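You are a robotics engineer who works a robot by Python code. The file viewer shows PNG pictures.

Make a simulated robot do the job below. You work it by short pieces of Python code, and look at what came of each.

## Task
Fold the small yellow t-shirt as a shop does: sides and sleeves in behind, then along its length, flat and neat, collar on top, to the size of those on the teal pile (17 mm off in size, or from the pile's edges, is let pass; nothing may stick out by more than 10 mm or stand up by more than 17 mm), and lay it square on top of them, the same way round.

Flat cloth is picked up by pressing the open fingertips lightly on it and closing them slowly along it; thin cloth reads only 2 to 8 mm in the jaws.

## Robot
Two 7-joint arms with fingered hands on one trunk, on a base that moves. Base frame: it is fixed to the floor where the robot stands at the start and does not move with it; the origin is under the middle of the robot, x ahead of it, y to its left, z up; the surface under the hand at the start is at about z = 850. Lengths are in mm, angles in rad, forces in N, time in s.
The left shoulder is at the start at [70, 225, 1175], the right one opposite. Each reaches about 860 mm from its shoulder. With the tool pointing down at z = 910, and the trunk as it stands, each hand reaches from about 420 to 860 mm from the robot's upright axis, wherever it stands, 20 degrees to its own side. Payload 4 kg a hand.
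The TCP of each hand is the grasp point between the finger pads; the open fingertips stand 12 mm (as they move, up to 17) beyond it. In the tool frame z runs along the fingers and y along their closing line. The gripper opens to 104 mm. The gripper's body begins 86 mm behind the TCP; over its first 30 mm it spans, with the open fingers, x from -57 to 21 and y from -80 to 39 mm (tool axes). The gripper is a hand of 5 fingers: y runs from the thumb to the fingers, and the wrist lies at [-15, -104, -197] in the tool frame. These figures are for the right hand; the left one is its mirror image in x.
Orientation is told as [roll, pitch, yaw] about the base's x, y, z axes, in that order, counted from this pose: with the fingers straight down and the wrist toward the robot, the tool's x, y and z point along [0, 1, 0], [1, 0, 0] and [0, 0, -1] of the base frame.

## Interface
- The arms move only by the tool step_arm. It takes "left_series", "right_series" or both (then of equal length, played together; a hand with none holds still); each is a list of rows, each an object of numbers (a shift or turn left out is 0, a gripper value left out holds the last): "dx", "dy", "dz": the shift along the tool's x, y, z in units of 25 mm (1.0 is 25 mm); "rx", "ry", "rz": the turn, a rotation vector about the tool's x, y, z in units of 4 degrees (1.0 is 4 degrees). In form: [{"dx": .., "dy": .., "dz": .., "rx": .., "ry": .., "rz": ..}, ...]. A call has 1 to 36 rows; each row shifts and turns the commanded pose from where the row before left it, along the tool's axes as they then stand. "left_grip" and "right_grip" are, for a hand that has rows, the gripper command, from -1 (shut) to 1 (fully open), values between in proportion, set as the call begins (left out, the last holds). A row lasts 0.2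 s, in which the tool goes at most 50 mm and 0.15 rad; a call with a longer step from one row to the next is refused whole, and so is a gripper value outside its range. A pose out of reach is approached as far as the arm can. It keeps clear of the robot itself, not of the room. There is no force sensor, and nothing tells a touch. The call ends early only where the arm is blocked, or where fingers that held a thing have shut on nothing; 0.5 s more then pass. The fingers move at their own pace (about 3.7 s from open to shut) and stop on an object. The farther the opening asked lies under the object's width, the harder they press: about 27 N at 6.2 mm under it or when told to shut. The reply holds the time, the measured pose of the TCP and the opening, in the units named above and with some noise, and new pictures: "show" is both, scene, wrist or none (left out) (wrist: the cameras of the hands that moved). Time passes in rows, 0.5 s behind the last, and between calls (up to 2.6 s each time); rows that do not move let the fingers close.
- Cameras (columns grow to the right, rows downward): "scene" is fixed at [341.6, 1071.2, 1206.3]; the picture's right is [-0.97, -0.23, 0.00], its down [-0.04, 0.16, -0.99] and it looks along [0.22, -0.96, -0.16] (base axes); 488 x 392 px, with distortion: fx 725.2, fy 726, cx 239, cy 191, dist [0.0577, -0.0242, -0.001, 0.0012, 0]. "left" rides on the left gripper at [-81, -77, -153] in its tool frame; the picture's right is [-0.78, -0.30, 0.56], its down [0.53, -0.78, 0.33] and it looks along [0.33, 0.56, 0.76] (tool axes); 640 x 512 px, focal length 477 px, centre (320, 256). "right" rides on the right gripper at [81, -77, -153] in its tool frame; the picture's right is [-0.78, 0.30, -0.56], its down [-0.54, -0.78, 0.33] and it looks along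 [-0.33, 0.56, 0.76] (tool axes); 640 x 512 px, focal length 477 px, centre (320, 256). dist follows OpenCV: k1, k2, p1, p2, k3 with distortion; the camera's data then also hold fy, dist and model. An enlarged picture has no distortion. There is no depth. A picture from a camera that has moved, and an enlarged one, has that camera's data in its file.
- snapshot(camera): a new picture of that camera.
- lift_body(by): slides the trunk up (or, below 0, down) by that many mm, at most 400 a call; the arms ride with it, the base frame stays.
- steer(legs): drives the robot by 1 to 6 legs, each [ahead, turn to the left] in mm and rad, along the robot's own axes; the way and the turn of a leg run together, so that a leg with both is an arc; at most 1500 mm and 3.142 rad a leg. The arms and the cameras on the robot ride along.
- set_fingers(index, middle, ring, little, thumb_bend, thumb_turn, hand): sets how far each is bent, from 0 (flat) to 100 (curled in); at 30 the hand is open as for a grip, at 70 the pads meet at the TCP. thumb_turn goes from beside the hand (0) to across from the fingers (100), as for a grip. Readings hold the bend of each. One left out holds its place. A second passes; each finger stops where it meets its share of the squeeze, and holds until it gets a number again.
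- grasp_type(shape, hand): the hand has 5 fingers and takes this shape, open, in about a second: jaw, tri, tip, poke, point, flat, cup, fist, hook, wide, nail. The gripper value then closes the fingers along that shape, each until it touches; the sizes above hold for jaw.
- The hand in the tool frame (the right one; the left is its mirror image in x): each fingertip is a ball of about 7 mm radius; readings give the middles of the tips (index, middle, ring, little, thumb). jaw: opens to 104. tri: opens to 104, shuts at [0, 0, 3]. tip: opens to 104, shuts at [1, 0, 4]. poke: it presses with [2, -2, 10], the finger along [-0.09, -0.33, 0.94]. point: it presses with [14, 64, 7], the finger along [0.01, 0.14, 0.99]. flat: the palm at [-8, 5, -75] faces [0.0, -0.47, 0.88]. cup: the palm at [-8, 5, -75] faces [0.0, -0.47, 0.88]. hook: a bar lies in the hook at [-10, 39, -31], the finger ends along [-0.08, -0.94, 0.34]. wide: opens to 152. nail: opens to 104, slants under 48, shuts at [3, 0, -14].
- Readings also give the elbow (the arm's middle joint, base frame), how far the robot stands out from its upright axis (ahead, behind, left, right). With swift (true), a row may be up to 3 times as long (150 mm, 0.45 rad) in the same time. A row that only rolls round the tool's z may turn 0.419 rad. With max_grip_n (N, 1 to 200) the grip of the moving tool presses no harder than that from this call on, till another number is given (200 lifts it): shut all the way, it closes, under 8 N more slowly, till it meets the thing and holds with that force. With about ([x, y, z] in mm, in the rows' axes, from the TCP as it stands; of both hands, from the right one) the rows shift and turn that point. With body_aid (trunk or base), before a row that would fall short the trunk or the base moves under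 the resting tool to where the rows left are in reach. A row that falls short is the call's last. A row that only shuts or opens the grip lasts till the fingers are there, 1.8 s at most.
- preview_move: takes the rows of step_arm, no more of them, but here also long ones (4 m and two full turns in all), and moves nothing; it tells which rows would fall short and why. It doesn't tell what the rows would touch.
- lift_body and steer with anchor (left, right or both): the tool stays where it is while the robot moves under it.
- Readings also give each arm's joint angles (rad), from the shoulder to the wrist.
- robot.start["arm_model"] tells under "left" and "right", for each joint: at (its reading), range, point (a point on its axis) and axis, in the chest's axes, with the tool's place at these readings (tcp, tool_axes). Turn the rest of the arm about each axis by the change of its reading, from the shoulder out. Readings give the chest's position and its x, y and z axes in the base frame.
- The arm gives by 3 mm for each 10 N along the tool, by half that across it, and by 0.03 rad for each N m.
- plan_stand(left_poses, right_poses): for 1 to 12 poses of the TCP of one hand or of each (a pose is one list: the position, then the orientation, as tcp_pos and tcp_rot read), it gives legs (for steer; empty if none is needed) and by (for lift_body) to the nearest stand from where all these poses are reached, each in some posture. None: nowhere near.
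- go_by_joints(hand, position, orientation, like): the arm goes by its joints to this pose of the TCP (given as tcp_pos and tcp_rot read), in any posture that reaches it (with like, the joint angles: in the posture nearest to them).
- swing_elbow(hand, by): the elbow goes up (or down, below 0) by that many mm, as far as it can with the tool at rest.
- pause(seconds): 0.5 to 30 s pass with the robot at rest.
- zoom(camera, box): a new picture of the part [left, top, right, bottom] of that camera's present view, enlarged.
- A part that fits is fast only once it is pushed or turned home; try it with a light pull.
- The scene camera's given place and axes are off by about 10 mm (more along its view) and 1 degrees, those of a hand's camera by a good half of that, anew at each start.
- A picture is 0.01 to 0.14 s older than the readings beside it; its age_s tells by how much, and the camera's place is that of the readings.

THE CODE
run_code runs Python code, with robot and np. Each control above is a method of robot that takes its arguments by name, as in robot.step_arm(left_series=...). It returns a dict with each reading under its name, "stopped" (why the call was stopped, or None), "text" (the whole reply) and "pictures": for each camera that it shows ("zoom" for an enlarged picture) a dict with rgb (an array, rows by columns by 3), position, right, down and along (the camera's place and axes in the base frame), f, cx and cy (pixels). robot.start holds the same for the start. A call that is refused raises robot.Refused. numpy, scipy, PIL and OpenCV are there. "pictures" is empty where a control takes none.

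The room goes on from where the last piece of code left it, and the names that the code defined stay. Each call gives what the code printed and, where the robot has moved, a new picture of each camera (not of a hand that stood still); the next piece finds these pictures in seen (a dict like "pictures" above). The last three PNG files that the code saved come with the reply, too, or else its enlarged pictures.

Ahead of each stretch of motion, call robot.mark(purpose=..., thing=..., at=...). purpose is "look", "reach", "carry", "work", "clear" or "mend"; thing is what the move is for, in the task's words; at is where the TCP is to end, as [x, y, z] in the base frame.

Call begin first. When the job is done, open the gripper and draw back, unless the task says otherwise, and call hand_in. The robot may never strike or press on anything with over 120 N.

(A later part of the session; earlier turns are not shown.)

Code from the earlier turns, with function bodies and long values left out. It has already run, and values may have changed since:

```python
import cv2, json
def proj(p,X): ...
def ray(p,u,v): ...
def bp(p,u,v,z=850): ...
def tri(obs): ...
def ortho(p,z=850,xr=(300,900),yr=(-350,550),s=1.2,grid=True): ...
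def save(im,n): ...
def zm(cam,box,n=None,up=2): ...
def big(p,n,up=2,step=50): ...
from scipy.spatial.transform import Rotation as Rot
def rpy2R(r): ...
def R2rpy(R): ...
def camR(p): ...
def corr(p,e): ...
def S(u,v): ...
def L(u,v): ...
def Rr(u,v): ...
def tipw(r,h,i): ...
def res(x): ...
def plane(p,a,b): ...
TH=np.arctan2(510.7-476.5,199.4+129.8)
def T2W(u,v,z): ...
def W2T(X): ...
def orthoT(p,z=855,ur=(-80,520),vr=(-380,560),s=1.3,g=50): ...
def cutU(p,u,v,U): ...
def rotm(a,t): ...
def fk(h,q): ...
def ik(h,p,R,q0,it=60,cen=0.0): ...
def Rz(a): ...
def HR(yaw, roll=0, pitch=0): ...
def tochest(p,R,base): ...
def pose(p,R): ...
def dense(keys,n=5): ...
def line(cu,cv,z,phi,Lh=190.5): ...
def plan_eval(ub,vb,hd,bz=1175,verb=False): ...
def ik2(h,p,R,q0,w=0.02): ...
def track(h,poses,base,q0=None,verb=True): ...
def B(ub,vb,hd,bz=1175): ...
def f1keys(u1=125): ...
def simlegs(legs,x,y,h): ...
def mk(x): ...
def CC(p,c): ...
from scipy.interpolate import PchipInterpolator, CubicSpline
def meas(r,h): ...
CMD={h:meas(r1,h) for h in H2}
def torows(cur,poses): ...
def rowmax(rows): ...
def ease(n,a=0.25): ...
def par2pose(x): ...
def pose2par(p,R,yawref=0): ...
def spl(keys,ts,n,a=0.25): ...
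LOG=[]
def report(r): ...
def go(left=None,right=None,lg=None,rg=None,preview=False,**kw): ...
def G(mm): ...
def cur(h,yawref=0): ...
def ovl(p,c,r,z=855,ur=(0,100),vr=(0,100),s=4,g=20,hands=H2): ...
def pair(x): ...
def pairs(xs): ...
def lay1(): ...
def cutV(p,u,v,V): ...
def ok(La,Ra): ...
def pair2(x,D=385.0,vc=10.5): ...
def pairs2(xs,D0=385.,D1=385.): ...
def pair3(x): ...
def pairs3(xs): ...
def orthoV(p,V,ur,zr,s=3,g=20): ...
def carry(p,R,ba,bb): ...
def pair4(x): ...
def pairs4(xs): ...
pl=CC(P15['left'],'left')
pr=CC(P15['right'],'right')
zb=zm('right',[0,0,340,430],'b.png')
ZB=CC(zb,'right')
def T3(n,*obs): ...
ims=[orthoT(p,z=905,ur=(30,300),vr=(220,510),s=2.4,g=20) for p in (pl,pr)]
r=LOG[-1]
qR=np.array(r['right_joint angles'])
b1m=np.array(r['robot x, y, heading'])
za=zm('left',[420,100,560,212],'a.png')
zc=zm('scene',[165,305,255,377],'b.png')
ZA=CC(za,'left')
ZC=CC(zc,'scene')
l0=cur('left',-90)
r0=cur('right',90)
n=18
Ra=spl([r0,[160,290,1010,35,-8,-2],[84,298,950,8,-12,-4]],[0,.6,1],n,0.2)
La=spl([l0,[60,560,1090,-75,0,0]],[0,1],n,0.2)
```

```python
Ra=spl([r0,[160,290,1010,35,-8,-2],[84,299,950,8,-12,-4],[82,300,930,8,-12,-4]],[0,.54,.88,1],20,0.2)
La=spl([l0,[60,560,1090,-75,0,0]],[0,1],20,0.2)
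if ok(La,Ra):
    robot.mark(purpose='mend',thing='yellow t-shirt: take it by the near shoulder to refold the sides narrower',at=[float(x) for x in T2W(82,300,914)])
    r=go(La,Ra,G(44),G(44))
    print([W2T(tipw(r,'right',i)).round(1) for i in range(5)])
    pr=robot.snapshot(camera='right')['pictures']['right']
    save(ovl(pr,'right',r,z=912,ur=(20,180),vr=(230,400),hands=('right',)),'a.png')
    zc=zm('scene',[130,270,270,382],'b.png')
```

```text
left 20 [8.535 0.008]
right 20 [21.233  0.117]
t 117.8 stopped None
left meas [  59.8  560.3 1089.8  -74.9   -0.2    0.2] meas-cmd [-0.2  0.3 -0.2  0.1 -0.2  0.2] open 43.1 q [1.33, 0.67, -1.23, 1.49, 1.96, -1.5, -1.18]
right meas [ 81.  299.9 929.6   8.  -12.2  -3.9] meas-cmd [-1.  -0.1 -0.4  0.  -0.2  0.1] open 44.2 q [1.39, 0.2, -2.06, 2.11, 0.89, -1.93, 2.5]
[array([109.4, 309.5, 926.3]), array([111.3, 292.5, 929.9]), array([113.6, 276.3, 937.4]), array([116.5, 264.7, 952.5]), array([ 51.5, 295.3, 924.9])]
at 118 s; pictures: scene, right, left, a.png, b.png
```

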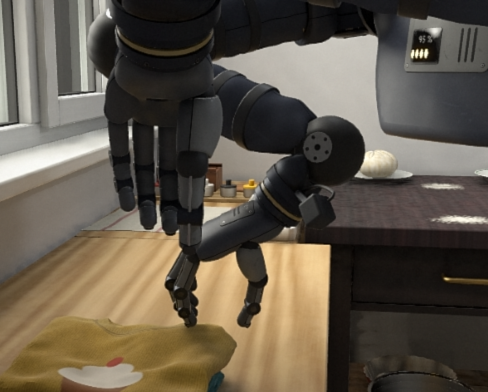

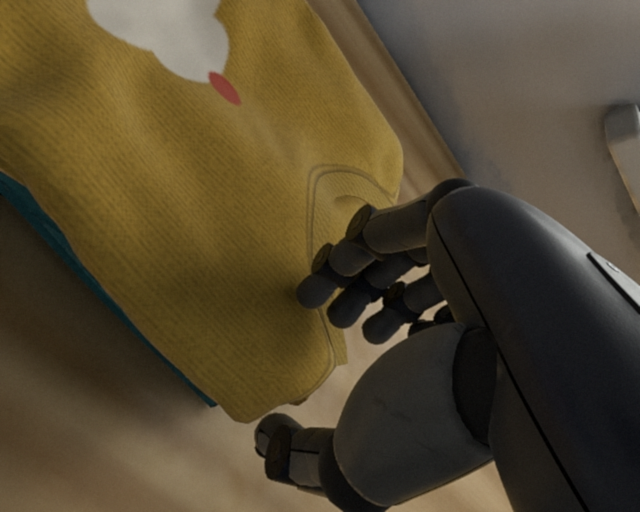

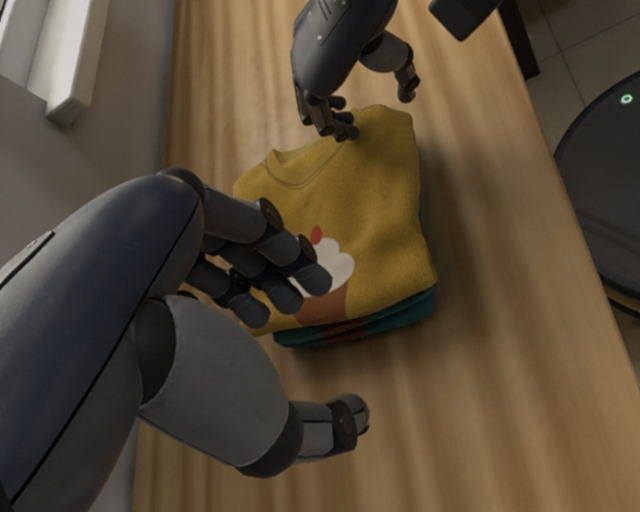

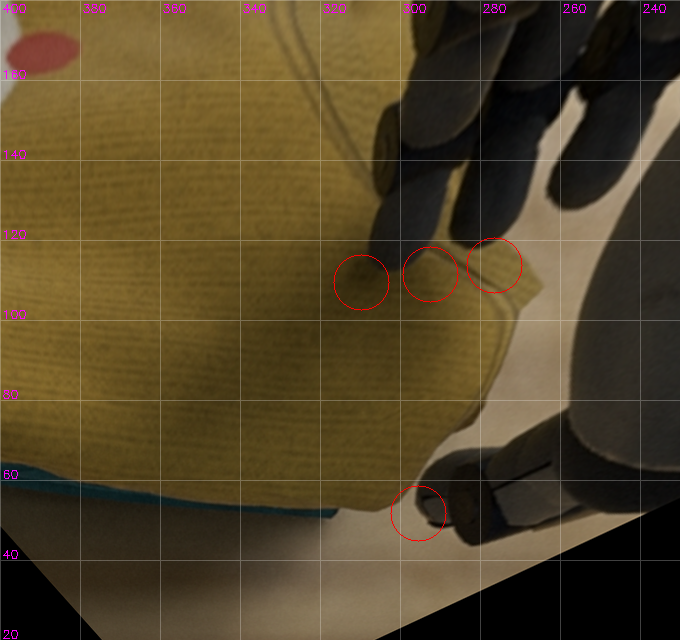

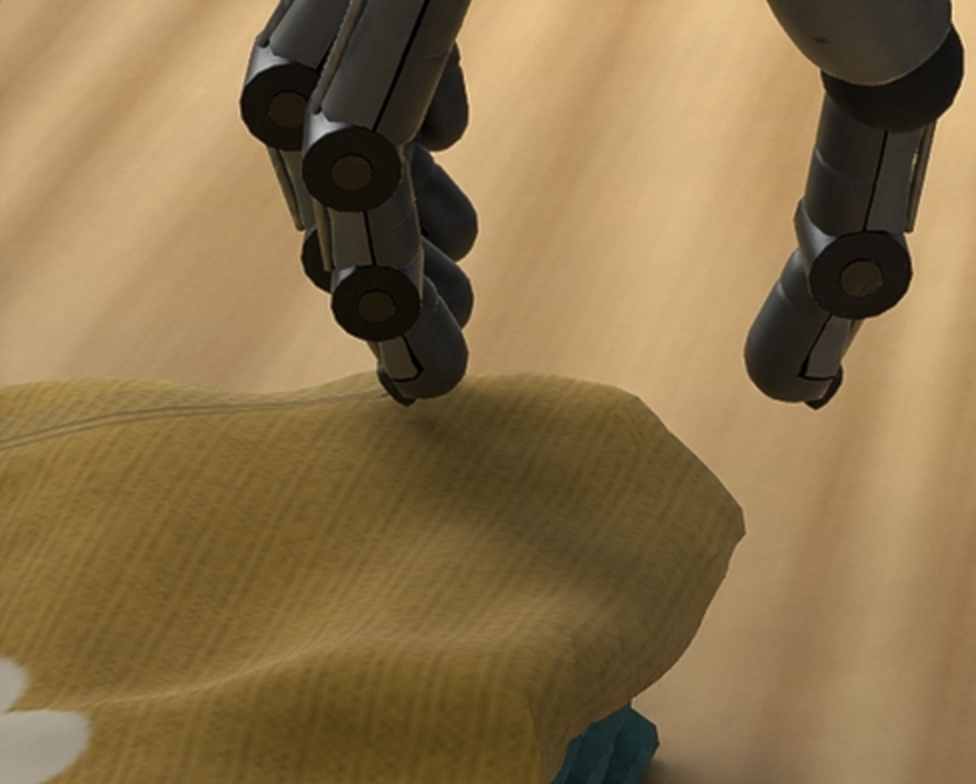

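```python
r0=cur('right');rp=np.array([84,308,913.5,7,-12,-4.])
Ra=list(spl([r0,rp+[0,0,8,0,0,0],rp],[0,.6,1],4,0.3))
if ok(None,Ra):
    r=go(None,Ra)
    zc=zm('scene',[130,270,270,382]);
    r=go(None,[rp]*10,rg=-1)
    print(r['right_bend'],r['right_fingertips'])
    zd=zm('scene',[130,270,270,382]);save(np.hstack([zc['rgb'],zd['rgb']]),'a.png')
    zb=zm('right',[180,250,440,460]);za=zm('left',[300,60,460,188]);save(np.hstack([zb['rgb'],za['rgb']]),'b.png')
```

```text
right 4 [7.066 0.01 ]
t 119.0 stopped None
left meas [  60.1  560.1 1089.7  -74.9   -0.3    0.2] meas-cmd [ 0.1  0.1 -0.3  0.1 -0.3  0.2] open 43.1 q [1.33, 0.67, -1.23, 1.49, 1.96, -1.5, -1.18]
right meas [ 83.  308.  913.3   7.2 -12.2  -3.9] meas-cmd [-1.  -0.  -0.2  0.2 -0.2  0.1] open 44.5 q [1.36, 0.18, -2.07, 2.04, 0.87, -1.91, 2.48]
t 123.4 stopped None
left meas [  59.9  560.1 1089.6  -74.9   -0.3    0.2] meas-cmd [-0.1  0.1 -0.4  0.1 -0.3  0.2] open 43.1 q [1.33, 0.67, -1.23, 1.49, 1.96, -1.5, -1.18]
right meas [ 82.9 308.  913.5   7.2 -12.2  -3.9] meas-cmd [-1.1 -0.   0.   0.2 -0.2  0.1] open 0.0 q [1.36, 0.19, -2.07, 2.04, 0.87, -1.91, 2.48]
[68.0, 71.0, 72.0, 72.0, 70.0, 100.0] [[6.3, 6.1, 4.6], [-12.9, 1.1, 5.0], [-28.1, -0.3, 0.9], [-43.1, 2.4, -12.0], [0.0, -8.5, 4.3]]
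at 124 s; pictures: scene, right, a.png, b.png
```

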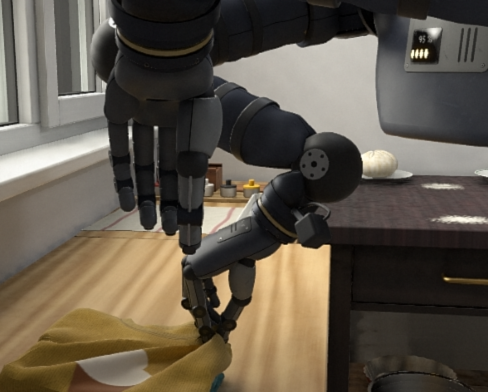

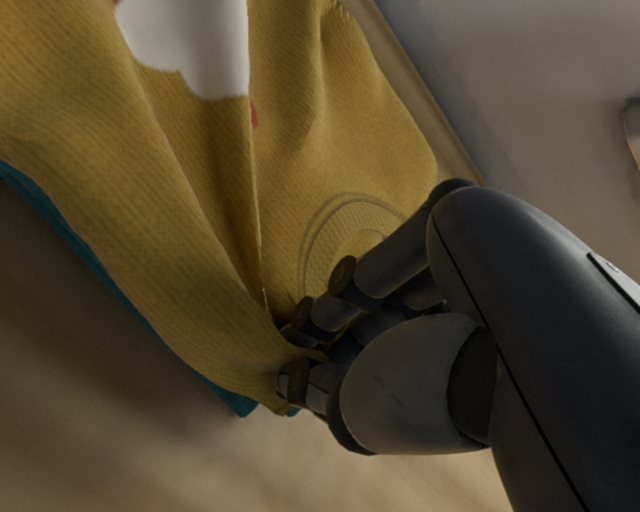

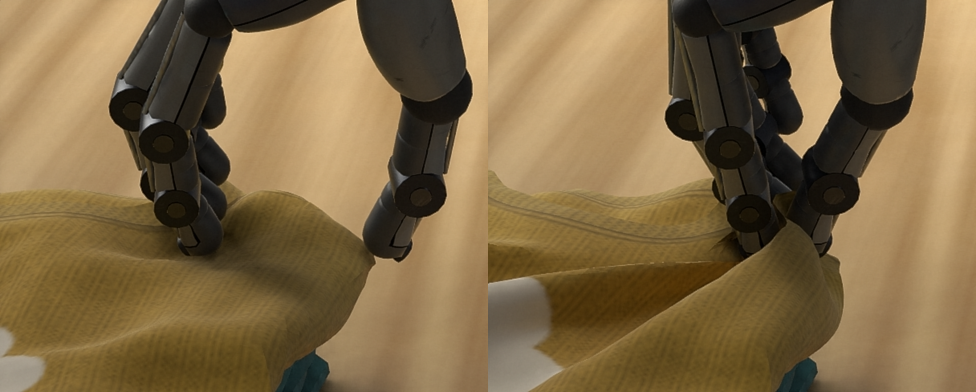

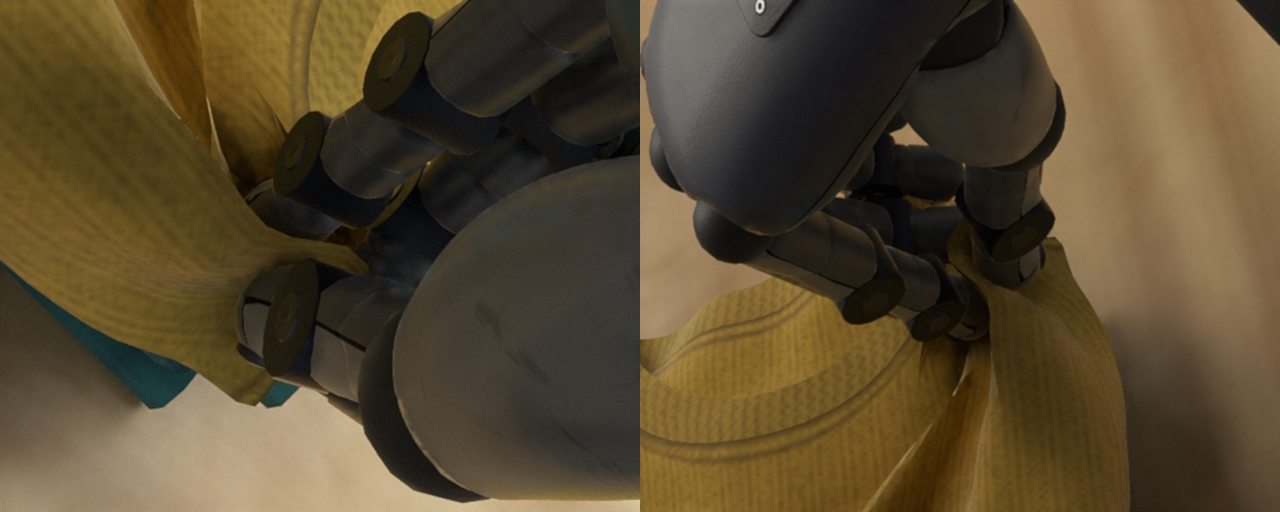

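```python
r0=cur('right')
Ra=spl([r0,[98,325,990,12,-12,-4],[125,365,1120,20,-12,-4]],[0,.37,1],12,0.25)
l0=cur('left',-90)
La=spl([l0,[30,600,1080,-68,0,-8]],[0,1],12,0.25)
if ok(La,Ra):
    r=go(La,Ra)
    zc=zm('scene',[0,90,320,392],'a.png')
```

```text
left 12 [5.666 0.021]
right 12 [24.573  0.026]
t 126.9 stopped None
left meas [  29.6  600.4 1079.8  -68.    -0.    -7.7] meas-cmd [-0.4  0.4 -0.2 -0.   0.   0.3] open 43.1 q [1.24, 0.82, -1.18, 1.47, 2.07, -1.45, -1.27]
right meas [ 123.9  365.1 1119.2   20.   -12.2   -3.8] meas-cmd [-1.1  0.1 -0.8 -0.  -0.2  0.2] open 0.0 q [1.99, 0.25, -1.92, 2.12, 1.3, -1.7, 2.09]
at 127 s; pictures: scene, right, left, a.png
```

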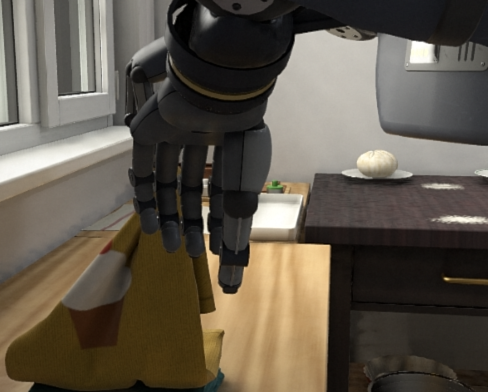

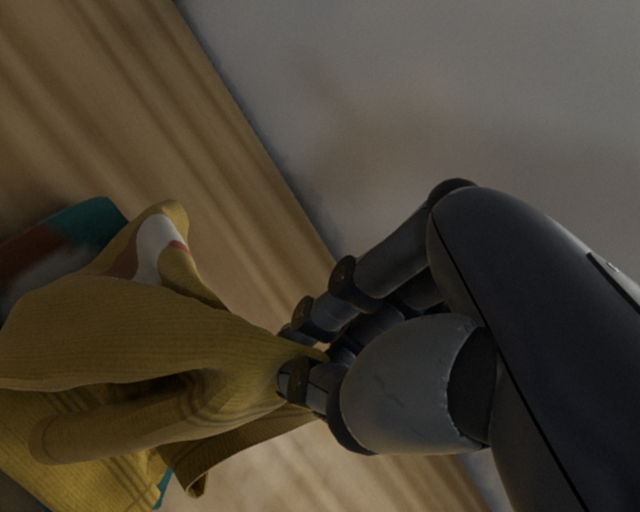

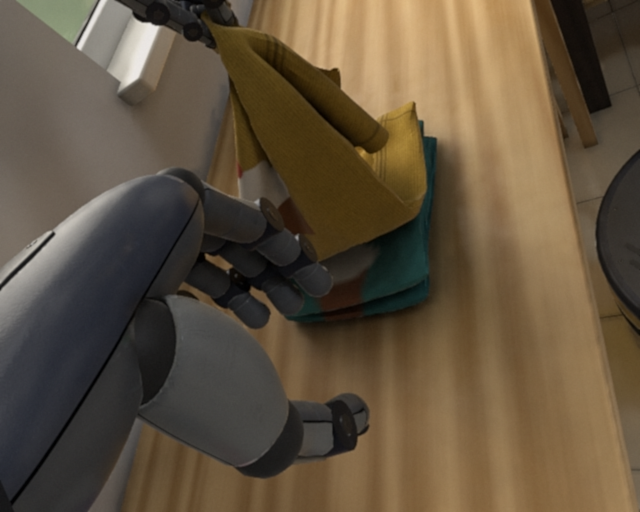

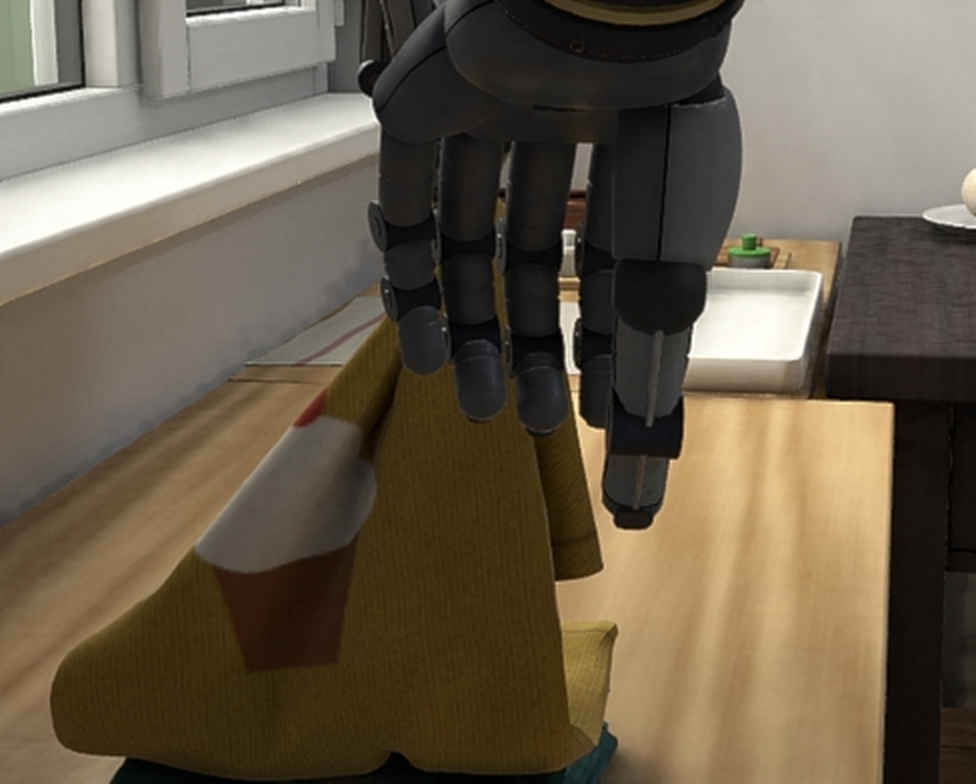

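```python
r0=cur('right');l0=cur('left',-90)
Ra=spl([r0,[125,410,1260,30,-12,-8],[105,450,1390,39,-12,-12]],[0,.5,1],14,0.25)
La=spl([l0,[-70,630,1060,-45,0,-20]],[0,1],14,0.25)
if ok(La,Ra):
    r=go(La,Ra)
    print(W2T(r['left_elbow']).round(),W2T(r['right_elbow']).round(),r['stands out'])
```

```text
left 14 [10.056  0.043]
right 14 [28.174  0.036]
t 131.6 stopped None
left meas [ -70.7  630.9 1060.2  -44.7   -0.1  -19.5] meas-cmd [-0.7  0.9  0.2  0.3 -0.1  0.5] open 43.1 q [0.91, 1.29, -1.05, 1.76, 2.33, -1.08, -1.33]
right meas [ 104.6  450.7 1389.3   38.9  -11.7  -11.7] meas-cmd [-0.4  0.7 -0.7 -0.1  0.3  0.3] open 0.0 q [2.35, 0.2, -1.58, 1.69, 1.48, -1.72, 1.36]
[-471.  661. 1241.] [ 145.  120. 1530.] [520.0, 270.0, 610.0, 320.0]
at 132 s; pictures: scene, right, left
```

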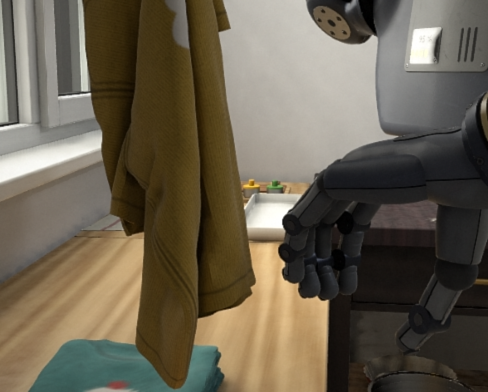

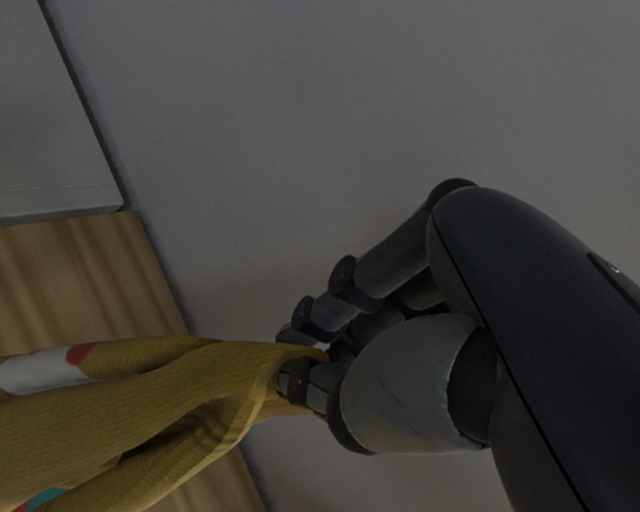

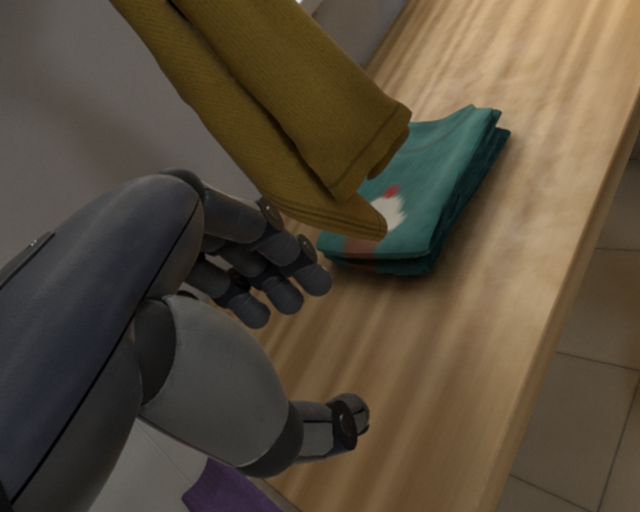

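```python
P16={k:dict(v) for k,v in seen.items()}
za=zm('left',[250,60,470,250],'a.png');zc=zm('scene',[140,220,290,340],'b.png');zd=zm('scene',[40,0,340,392],'c.png')
```

```text
at 134 s; pictures: a.png, b.png, c.png
```

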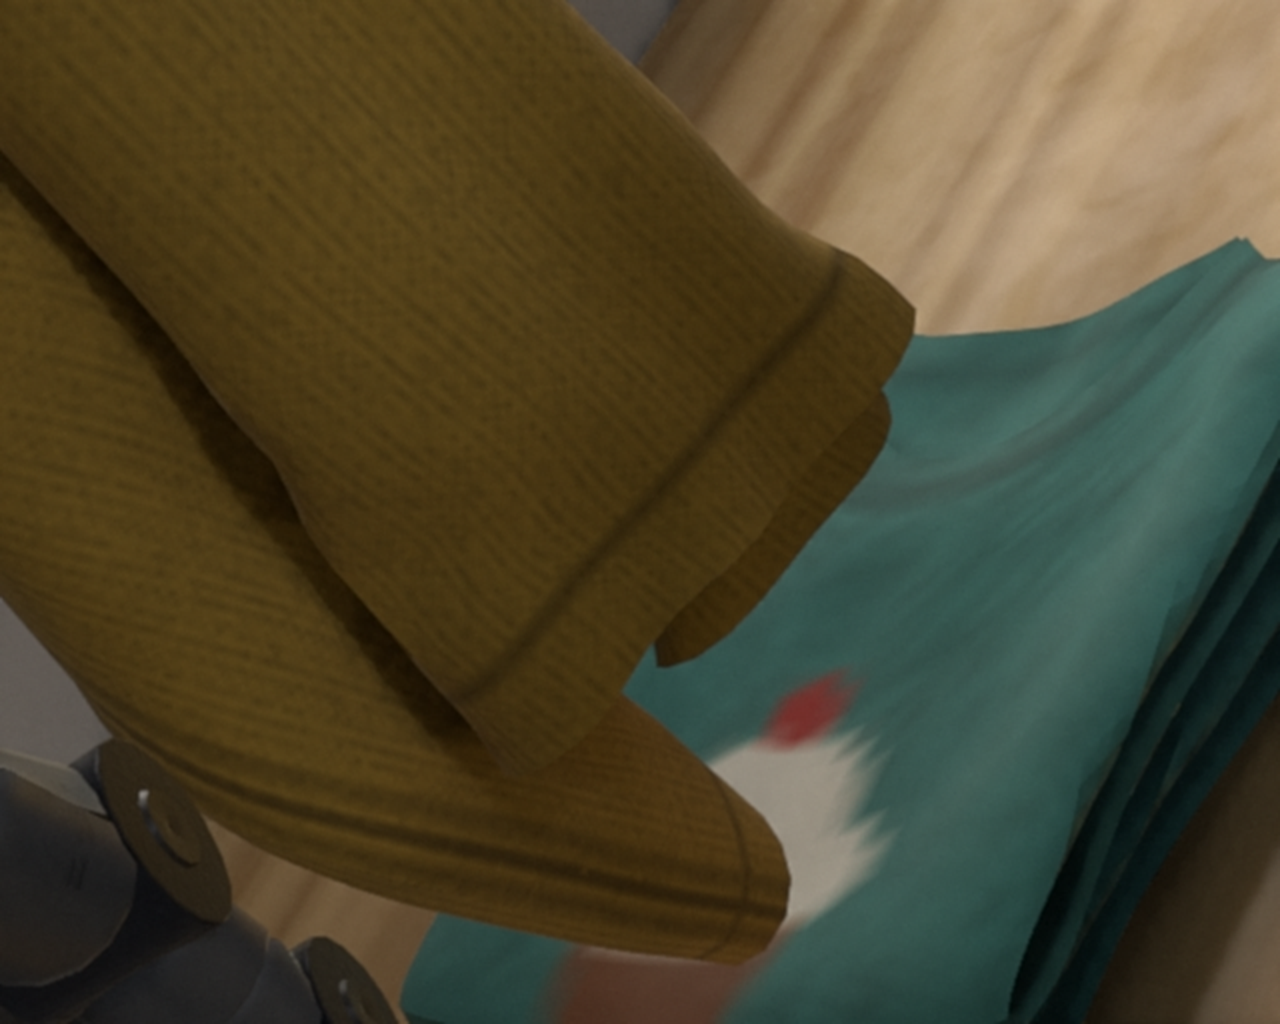

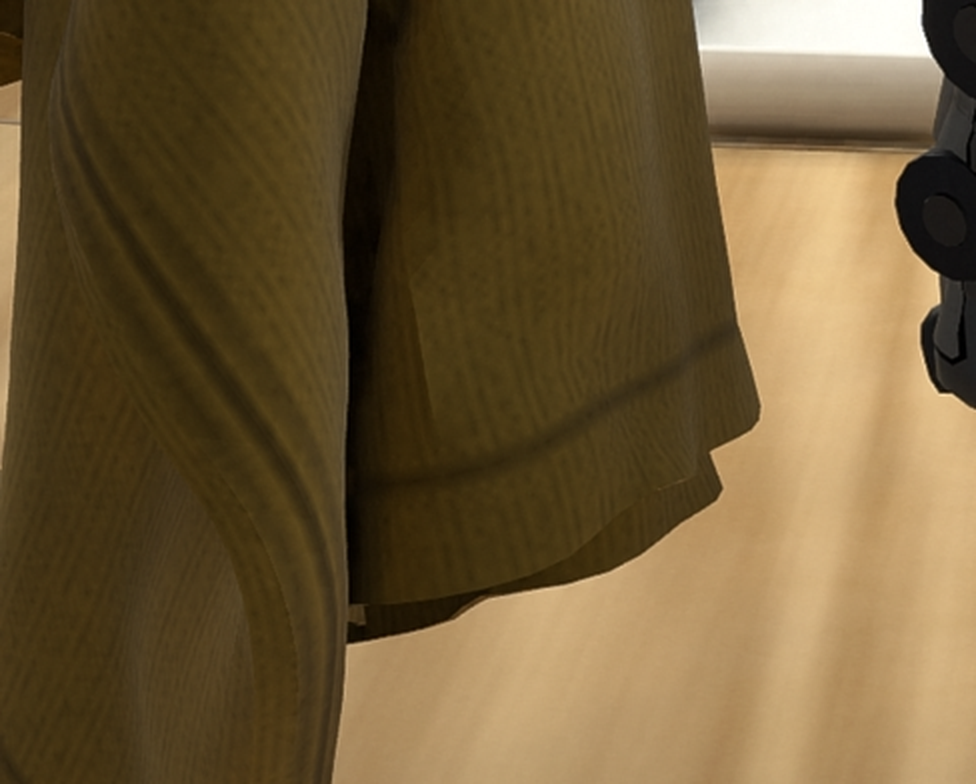

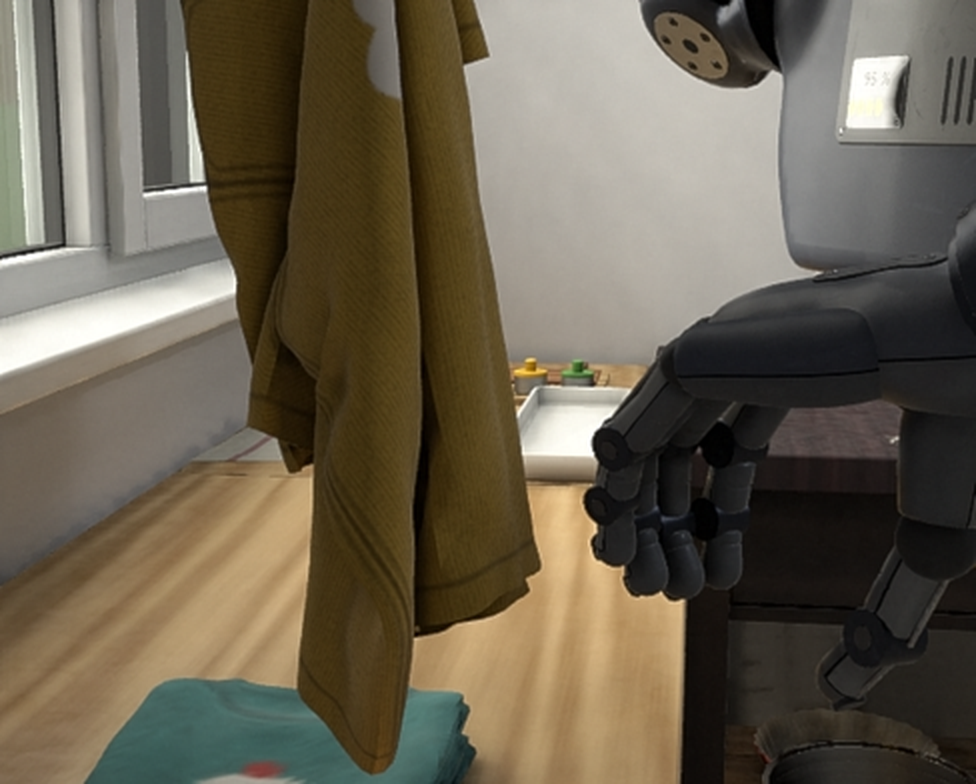

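```python
za=zm('left',[250,60,470,250]);zc=zm('scene',[140,220,290,340])
ZA=CC(za,'left');ZC=CC(zc,'scene')
save(np.hstack([cv2.convertScaleAbs(za['rgb'],alpha=2.2)[:392,:],cv2.convertScaleAbs(zc['rgb'],alpha=2.2)]),'a.png')
T3('corner',(ZA,915,315),(ZC,758,418));T3('stitch at corner',(ZA,840,255),(ZC,737,322));T3('flap corner',(ZA,890,415),(ZC,722,490))
T3('hem mid',(ZA,770,520),(ZC,640,505))
zd=zm('scene',[40,0,340,392]);print(W2T(ZA['position']).round())
z2=zm('left',[330,80,430,180]);z3=zm('scene',[190,260,270,324])
save(cv2.resize(cv2.convertScaleAbs(z2['rgb'],alpha=2.5),None,fx=2,fy=2),'b.png');save(cv2.resize(cv2.convertScaleAbs(z3['rgb'],alpha=2.5),None,fx=2,fy=2),'c.png')
```

```text
corner [  22.9  435.1 1012.7] [[0.4, 0.4], [-0.1, -0.6]]
stitch at corner [  25.6  437.1 1026.7] [[0.1, -0.0], [0.1, -0.1]]
flap corner [  26.5  446.  1005.6] [[-0.1, -0.3], [0.2, 0.2]]
hem mid [  34.7  467.  1009.3] [[-1.9, -2.2], [1.2, 2.8]]
[-221.  664. 1183.]
at 134 s; pictures: a.png, b.png, c.png
```

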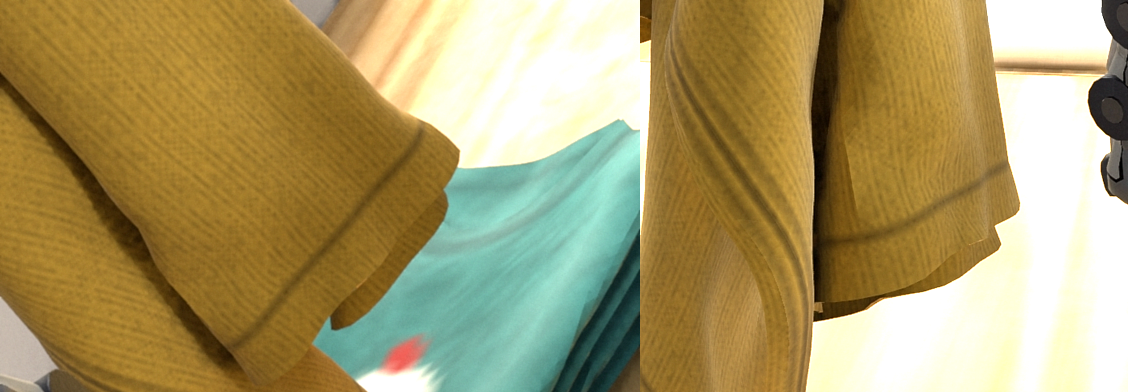

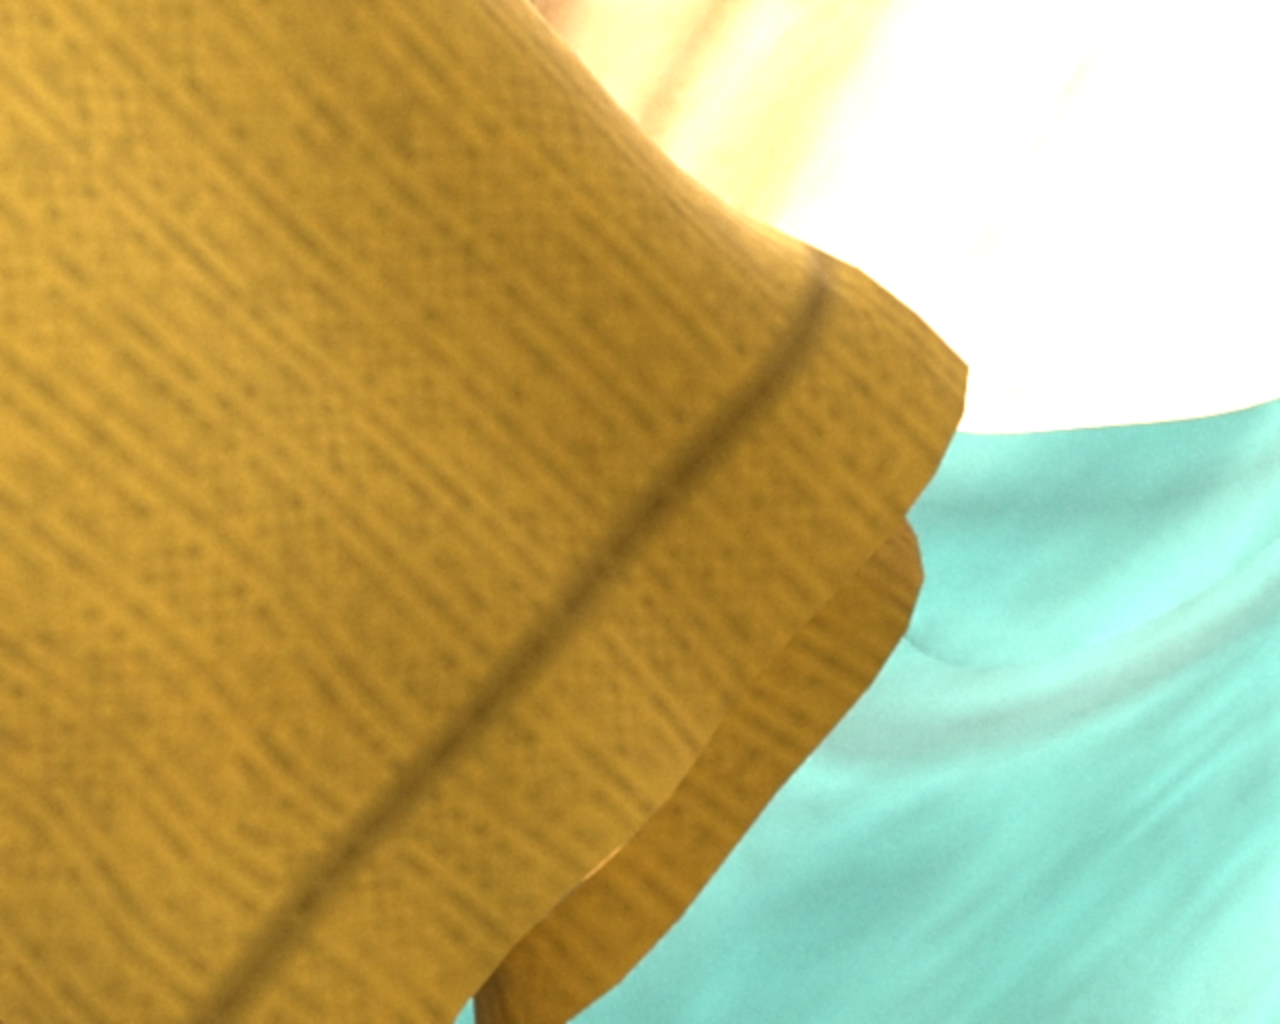

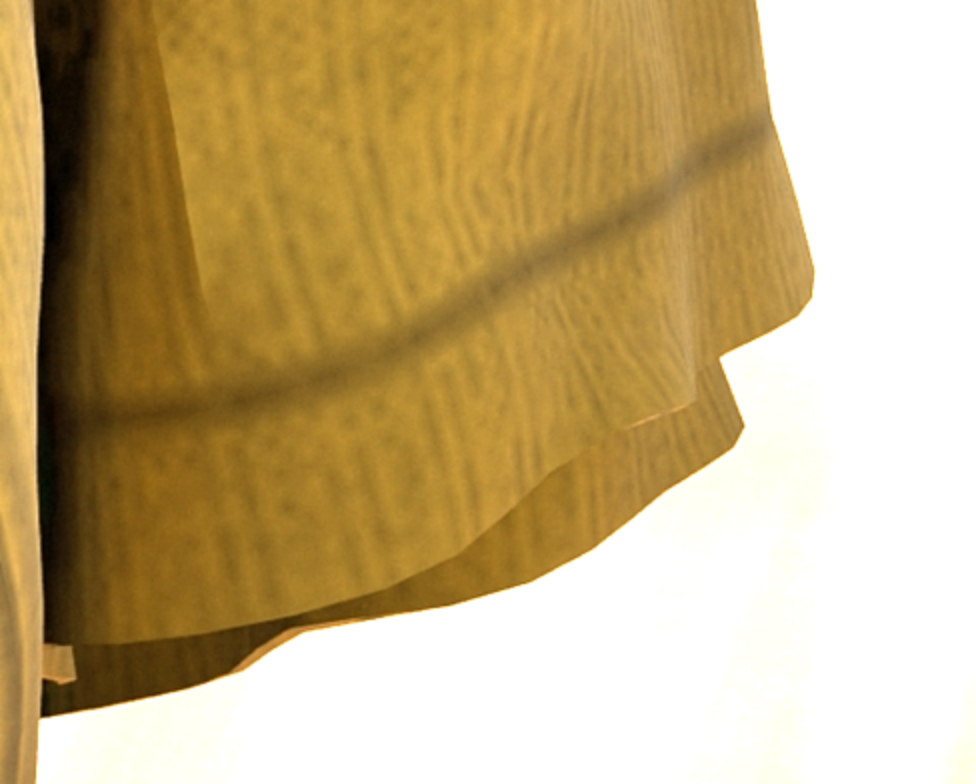

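```python
def slerp(a,b,t): 
    rv=Rot.from_matrix(b@a.T).as_rotvec();return Rot.from_rotvec(rv*t).as_matrix()@a
def pspl(keys,ts,n,a=0.25):
    ts=np.array(ts,float);T=ts[0]+(ts[-1]-ts[0])*ease(n,a);f=PchipInterpolator(ts,np.array([k[0] for k in keys]));out=[]
    for t in T:
        i=min(np.searchsorted(ts,t,side='right')-1,len(ts)-2);out.append((f(t),slerp(keys[i][1],keys[i+1][1],(t-ts[i])/(ts[i+1]-ts[i]))))
    return out
def ok(La,Ra):
    a={}
    for h,ps in(('left',La),('right',Ra)):
        if ps is None: continue
        a[h+'_series']=torows(CMD[h],[x if isinstance(x,tuple) else par2pose(x) for x in ps]);m=rowmax(a[h+'_series']);print(h,len(ps),np.round(m,3))
        if m[0]>49.5 or m[1]>0.149: print('TOO LONG');return False
    t=robot.preview_move(**a)['text'];good='every row is in reach' in t
    if not good: print(t)
    return good
r0=cur('right');sh=np.array([20,115,0])
Rg=HR(130,-65,0);gp=np.array([25.6,437,1030])+sh+12*np.array([.35,.94,0])
pg=T2W(*gp);pre=pg-60*Rg[:,2]
print(W2T(pre),np.degrees(np.linalg.norm(Rot.from_matrix(Rg@CMD['left'][1].T).as_rotvec())))
La=pspl([CMD['left'],(T2W(-40,575,1060),HR(39,0,-55)),(pre,Rg)],[0,.5,1],30,0.15)
Ra=list(spl([r0,r0+np.r_[sh,0,0,0]],[0,1],22,0.45));Ra+= [Ra[-1]]*8
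print(ok(La,Ra))
print(ok(La+[(pg,Rg)][:0],Ra))
track('left',La[::4]+[La[-1],(pg,Rg)],(*b1m,1299),np.array(LOG[-1]['left_joint angles']))
```

```text
[   8.14367736  528.32619504 1055.3570957 ] 165.12534644243453
left 30 [5.51  0.124]
right 30 [9.646 0.   ]
True
left 30 [5.51  0.124]
right 30 [9.646 0.   ]
True
left [ -70.  629. 1060.] err 0.0 0.000 margin 0.54 [ 0.86  1.29 -1.    1.77  2.32 -1.06 -1.32] elbow [-474.  663. 1237.]
left [ -65.  617. 1060.] err 0.0 0.000 margin 0.48 [ 0.37  1.43 -0.64  2.    2.38 -0.61 -1.32] elbow [-523.  640. 1252.]
left [ -56.  600. 1060.] err 0.0 0.000 margin 0.21 [-0.5   1.43 -0.02  2.3   2.31  0.12 -1.29] elbow [-555.  615. 1248.]
left [ -46.  583. 1060.] err 0.1 0.000 margin 0.06 [-0.33  1.02 -0.39  2.45  2.32  0.68 -1.69] elbow [-552.  554. 1124.]
left [ -34.  567. 1060.] err 0.1 0.000 margin 0.11 [-0.31  0.56 -0.54  2.41  2.    0.94 -1.64] elbow [-506.  450. 1022.]
left [ -20.  552. 1059.] err 0.1 0.000 margin 0.18 [-0.28  0.25 -0.61  2.33  1.83  1.12 -1.38] elbow [-448.  372.  984.]
left [  -4.  538. 1057.] err 0.0 0.000 margin 0.27 [-0.13  0.1  -0.75  2.24  1.82  1.47 -1.08] elbow [-381.  360.  970.]
left [   8.  529. 1055.] err 0.0 0.000 margin 0.33 [-0.07 -0.04 -0.75  2.18  1.84  1.62 -0.89] elbow [-337.  336.  970.]
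left [   8.  528. 1055.] err 0.0 0.000 margin 0.33 [-0.07 -0.05 -0.75  2.18  1.85  1.63 -0.88] elbow [-336.  335.  970.]
left [  50.  563. 1030.] err 0.0 0.000 margin 0.38 [ 0.06 -0.02 -0.69  2.    1.97  1.61 -0.79] elbow [-308.  372.  971.]
at 134 s; pictures: scene
```

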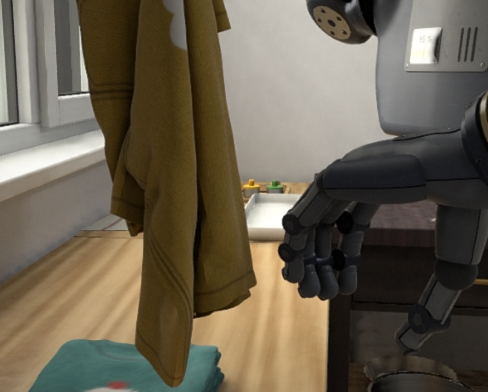

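```python
robot.mark(purpose='mend',thing='yellow t-shirt: take the near hem corner to hang it from its side',at=[float(x) for x in pg])
r=go(La,Ra,lg=G(54))
print(W2T(r['left_elbow']).round(),[W2T(tipw(r,'left',i)).round() for i in range(5)])
```

```text
t 141.8 stopped None
left meas [   7.9  528.8 1054.8  130.   -64.7   -0.3] meas-cmd [-0.3  0.5 -0.6 -0.   0.3 -0.3] open 52.4 q [-0.04, -0.01, -0.76, 2.18, 1.87, 1.67, -0.87]
right meas [ 124.8  565.2 1388.8   39.   -12.   -12.1] meas-cmd [-0.2  0.2 -1.2 -0.   0.  -0.1] open 0.0 q [2.25, -0.09, -1.64, 1.18, 1.37, -1.61, 1.16]
[-335.  347.  969.] [array([  -9.,  559., 1059.]), array([ -15.,  554., 1043.]), array([ -23.,  548., 1030.]), array([ -38.,  538., 1022.]), array([  32.,  503., 1053.])]
at 142 s; pictures: scene, right, left
```

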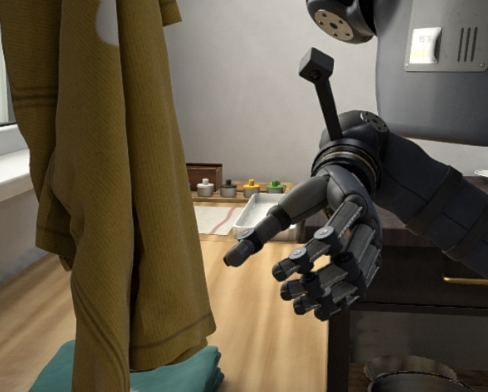

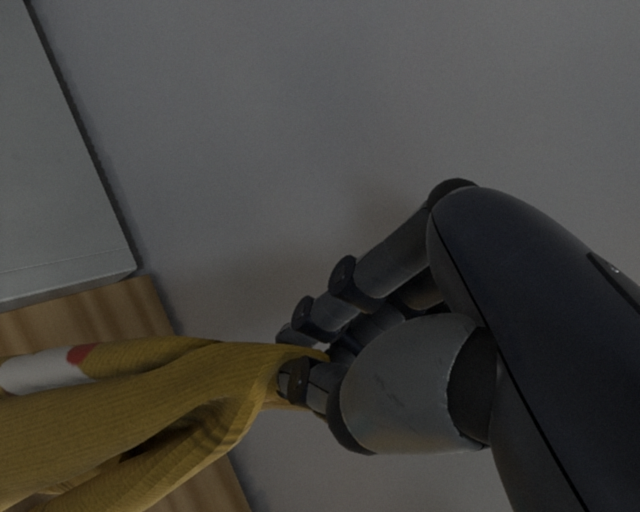

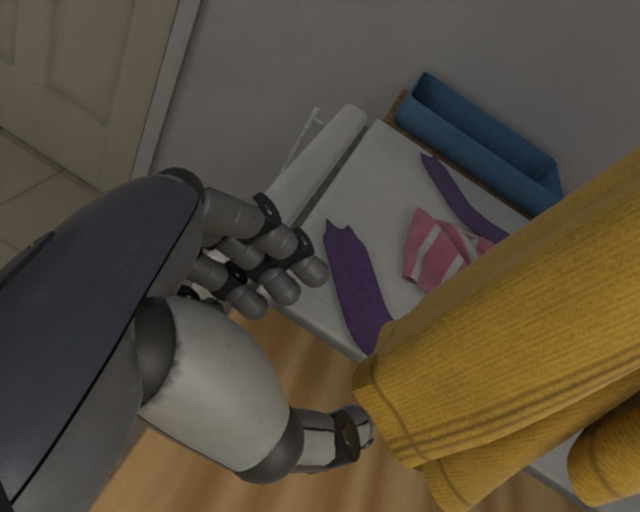

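```python
za=zm('left',[300,290,520,512],'a.png');zc=zm('scene',[130,250,290,380],'b.png')
ZA=CC(za,'left');ZC=CC(zc,'scene')
print(W2T(ZA['position']).round(),cur('left',130),cur('right'))
```

```text
[ -22.  395. 1196.] [   8.14367736  528.32619504 1055.3570957   130.          -65.           -0.        ] [ 125.  565. 1390.   39.  -12.  -12.]
at 142 s; pictures: a.png, b.png
```

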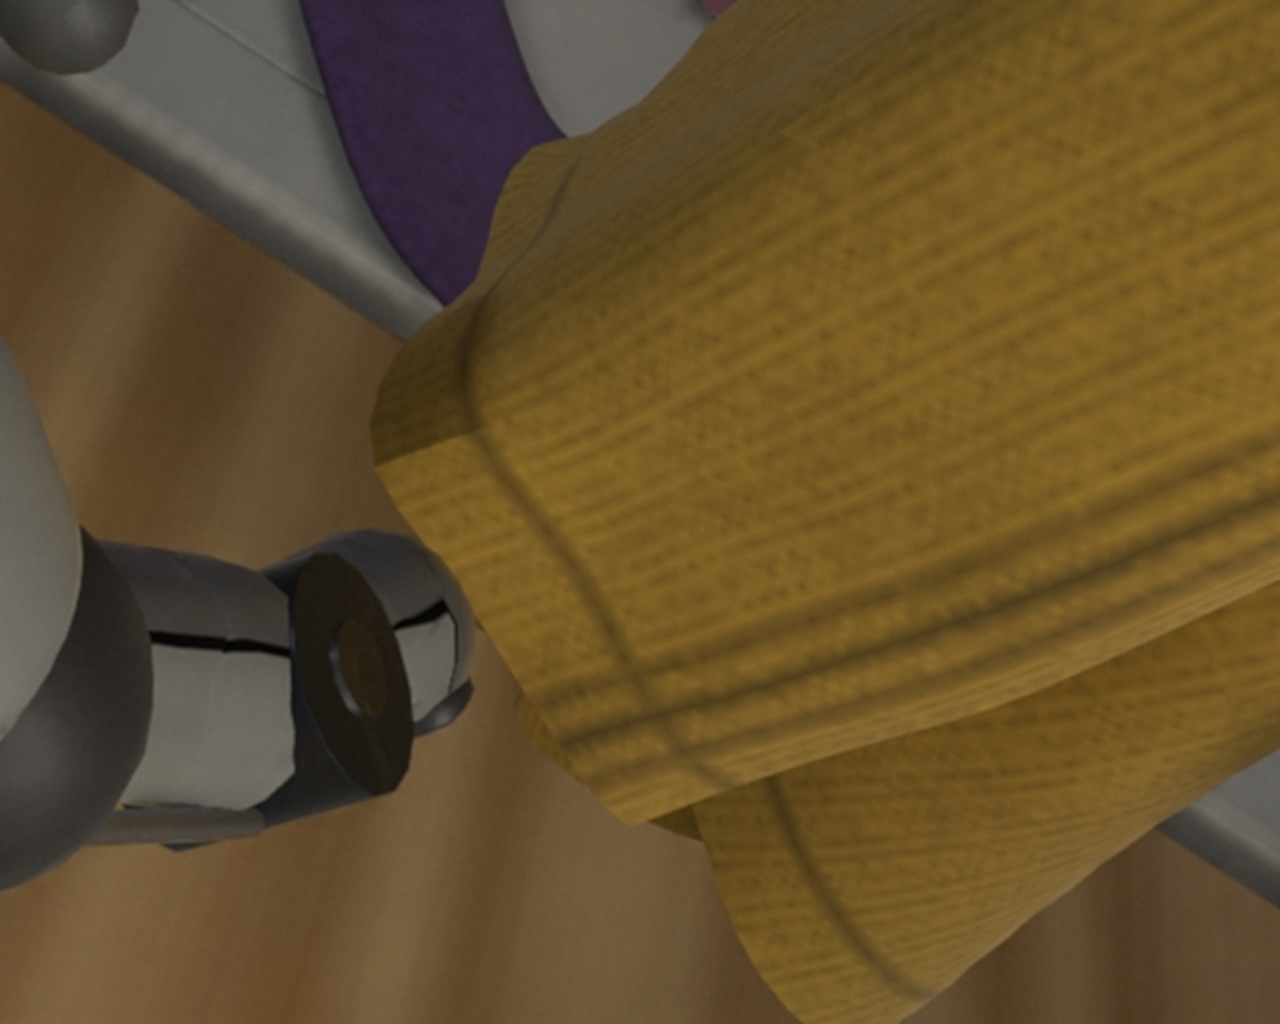

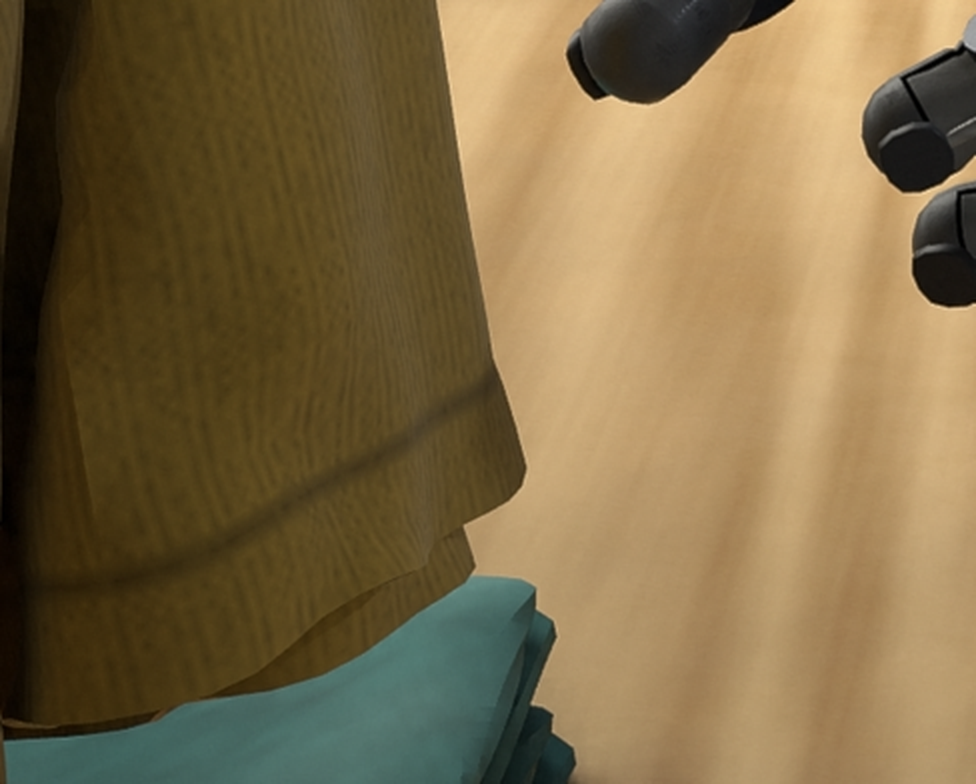

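```python
c1=T3('crease bottom',(ZA,378,465),(ZC,515,495));c2=T3('corner',(ZA,372,425),(ZC,526,468));c3=T3('stitch',(ZA,466,385),(ZC,495,372))
for z in (1005,1012): print(z,'seam',W2T(bp(ZA,565/2,742/2,z)).round(),'loop',W2T(bp(ZA,636/2,825/2,z)).round(),'front',W2T(bp(ZA,530/2,150/2,z)).round())
```

```text
crease bottom [  41.6  552.8 1011.3] [[-0.3, -0.2], [-0.2, -0.2]]
corner [  39.2  554.2 1015.1] [[3.7, 1.2], [3.2, 1.1]]
stitch [  43.1  555.  1027.5] [[2.5, 0.7], [2.1, 0.8]]
1005 seam [  74.  540. 1005.] loop [  84.  536. 1005.] front [  50.  618. 1005.]
1012 seam [  70.  535. 1012.] loop [  80.  531. 1012.] front [  48.  610. 1012.]
at 142 s; pictures: none, as the robot has not moved
```

```python
pg=T2W(54.5,561.5,1031)
La=pspl([CMD['left'],(pg,Rg)],[0,1],6,0.4)
if ok(La,None):
    r=go(La,None,lg=G(62))
    za=zm('left',[230,220,520,470])
    r=go([(pg,Rg)]*13,None,lg=-1)
    zb=zm('left',[230,220,520,470]);save(np.hstack([za['rgb'],zb['rgb']]),'a.png')
    zc=zm('scene',[100,230,290,382],'b.png');print(r['left_bend'],r['left_fingertips'])
```

```text
left 6 [16.906  0.   ]
t 143.5 stopped None
left meas [  53.7  562.2 1030.3  130.   -64.7   -0.2] meas-cmd [-0.8  0.7 -0.7 -0.   0.3 -0.2] open 60.8 q [0.08, -0.01, -0.7, 1.99, 1.99, 1.62, -0.78]
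right meas [ 125.1  565.8 1388.2   39.   -12.   -12.1] meas-cmd [ 0.1  0.8 -1.8 -0.   0.  -0.1] open 0.0 q [2.25, -0.09, -1.64, 1.18, 1.37, -1.61, 1.16]
t 148.7 stopped None
left meas [  53.8  562.5 1030.2  130.   -64.7   -0.2] meas-cmd [-0.7  1.  -0.8 -0.   0.3 -0.2] open 0.0 q [0.08, -0.01, -0.7, 1.99, 1.99, 1.62, -0.78]
right meas [ 125.1  565.4 1388.5   39.   -12.   -12.1] meas-cmd [ 0.1  0.4 -1.5 -0.   0.  -0.1] open 0.0 q [2.25, -0.09, -1.64, 1.18, 1.37, -1.61, 1.16]
[70.0, 71.0, 72.0, 72.0, 69.0, 100.0] [[-6.0, 2.7, 4.0], [9.9, 1.3, 4.9], [28.5, -0.3, -0.4], [43.7, 2.1, -11.4], [0.0, -9.7, 3.4]]
at 149 s; pictures: scene, left, a.png, b.png
```

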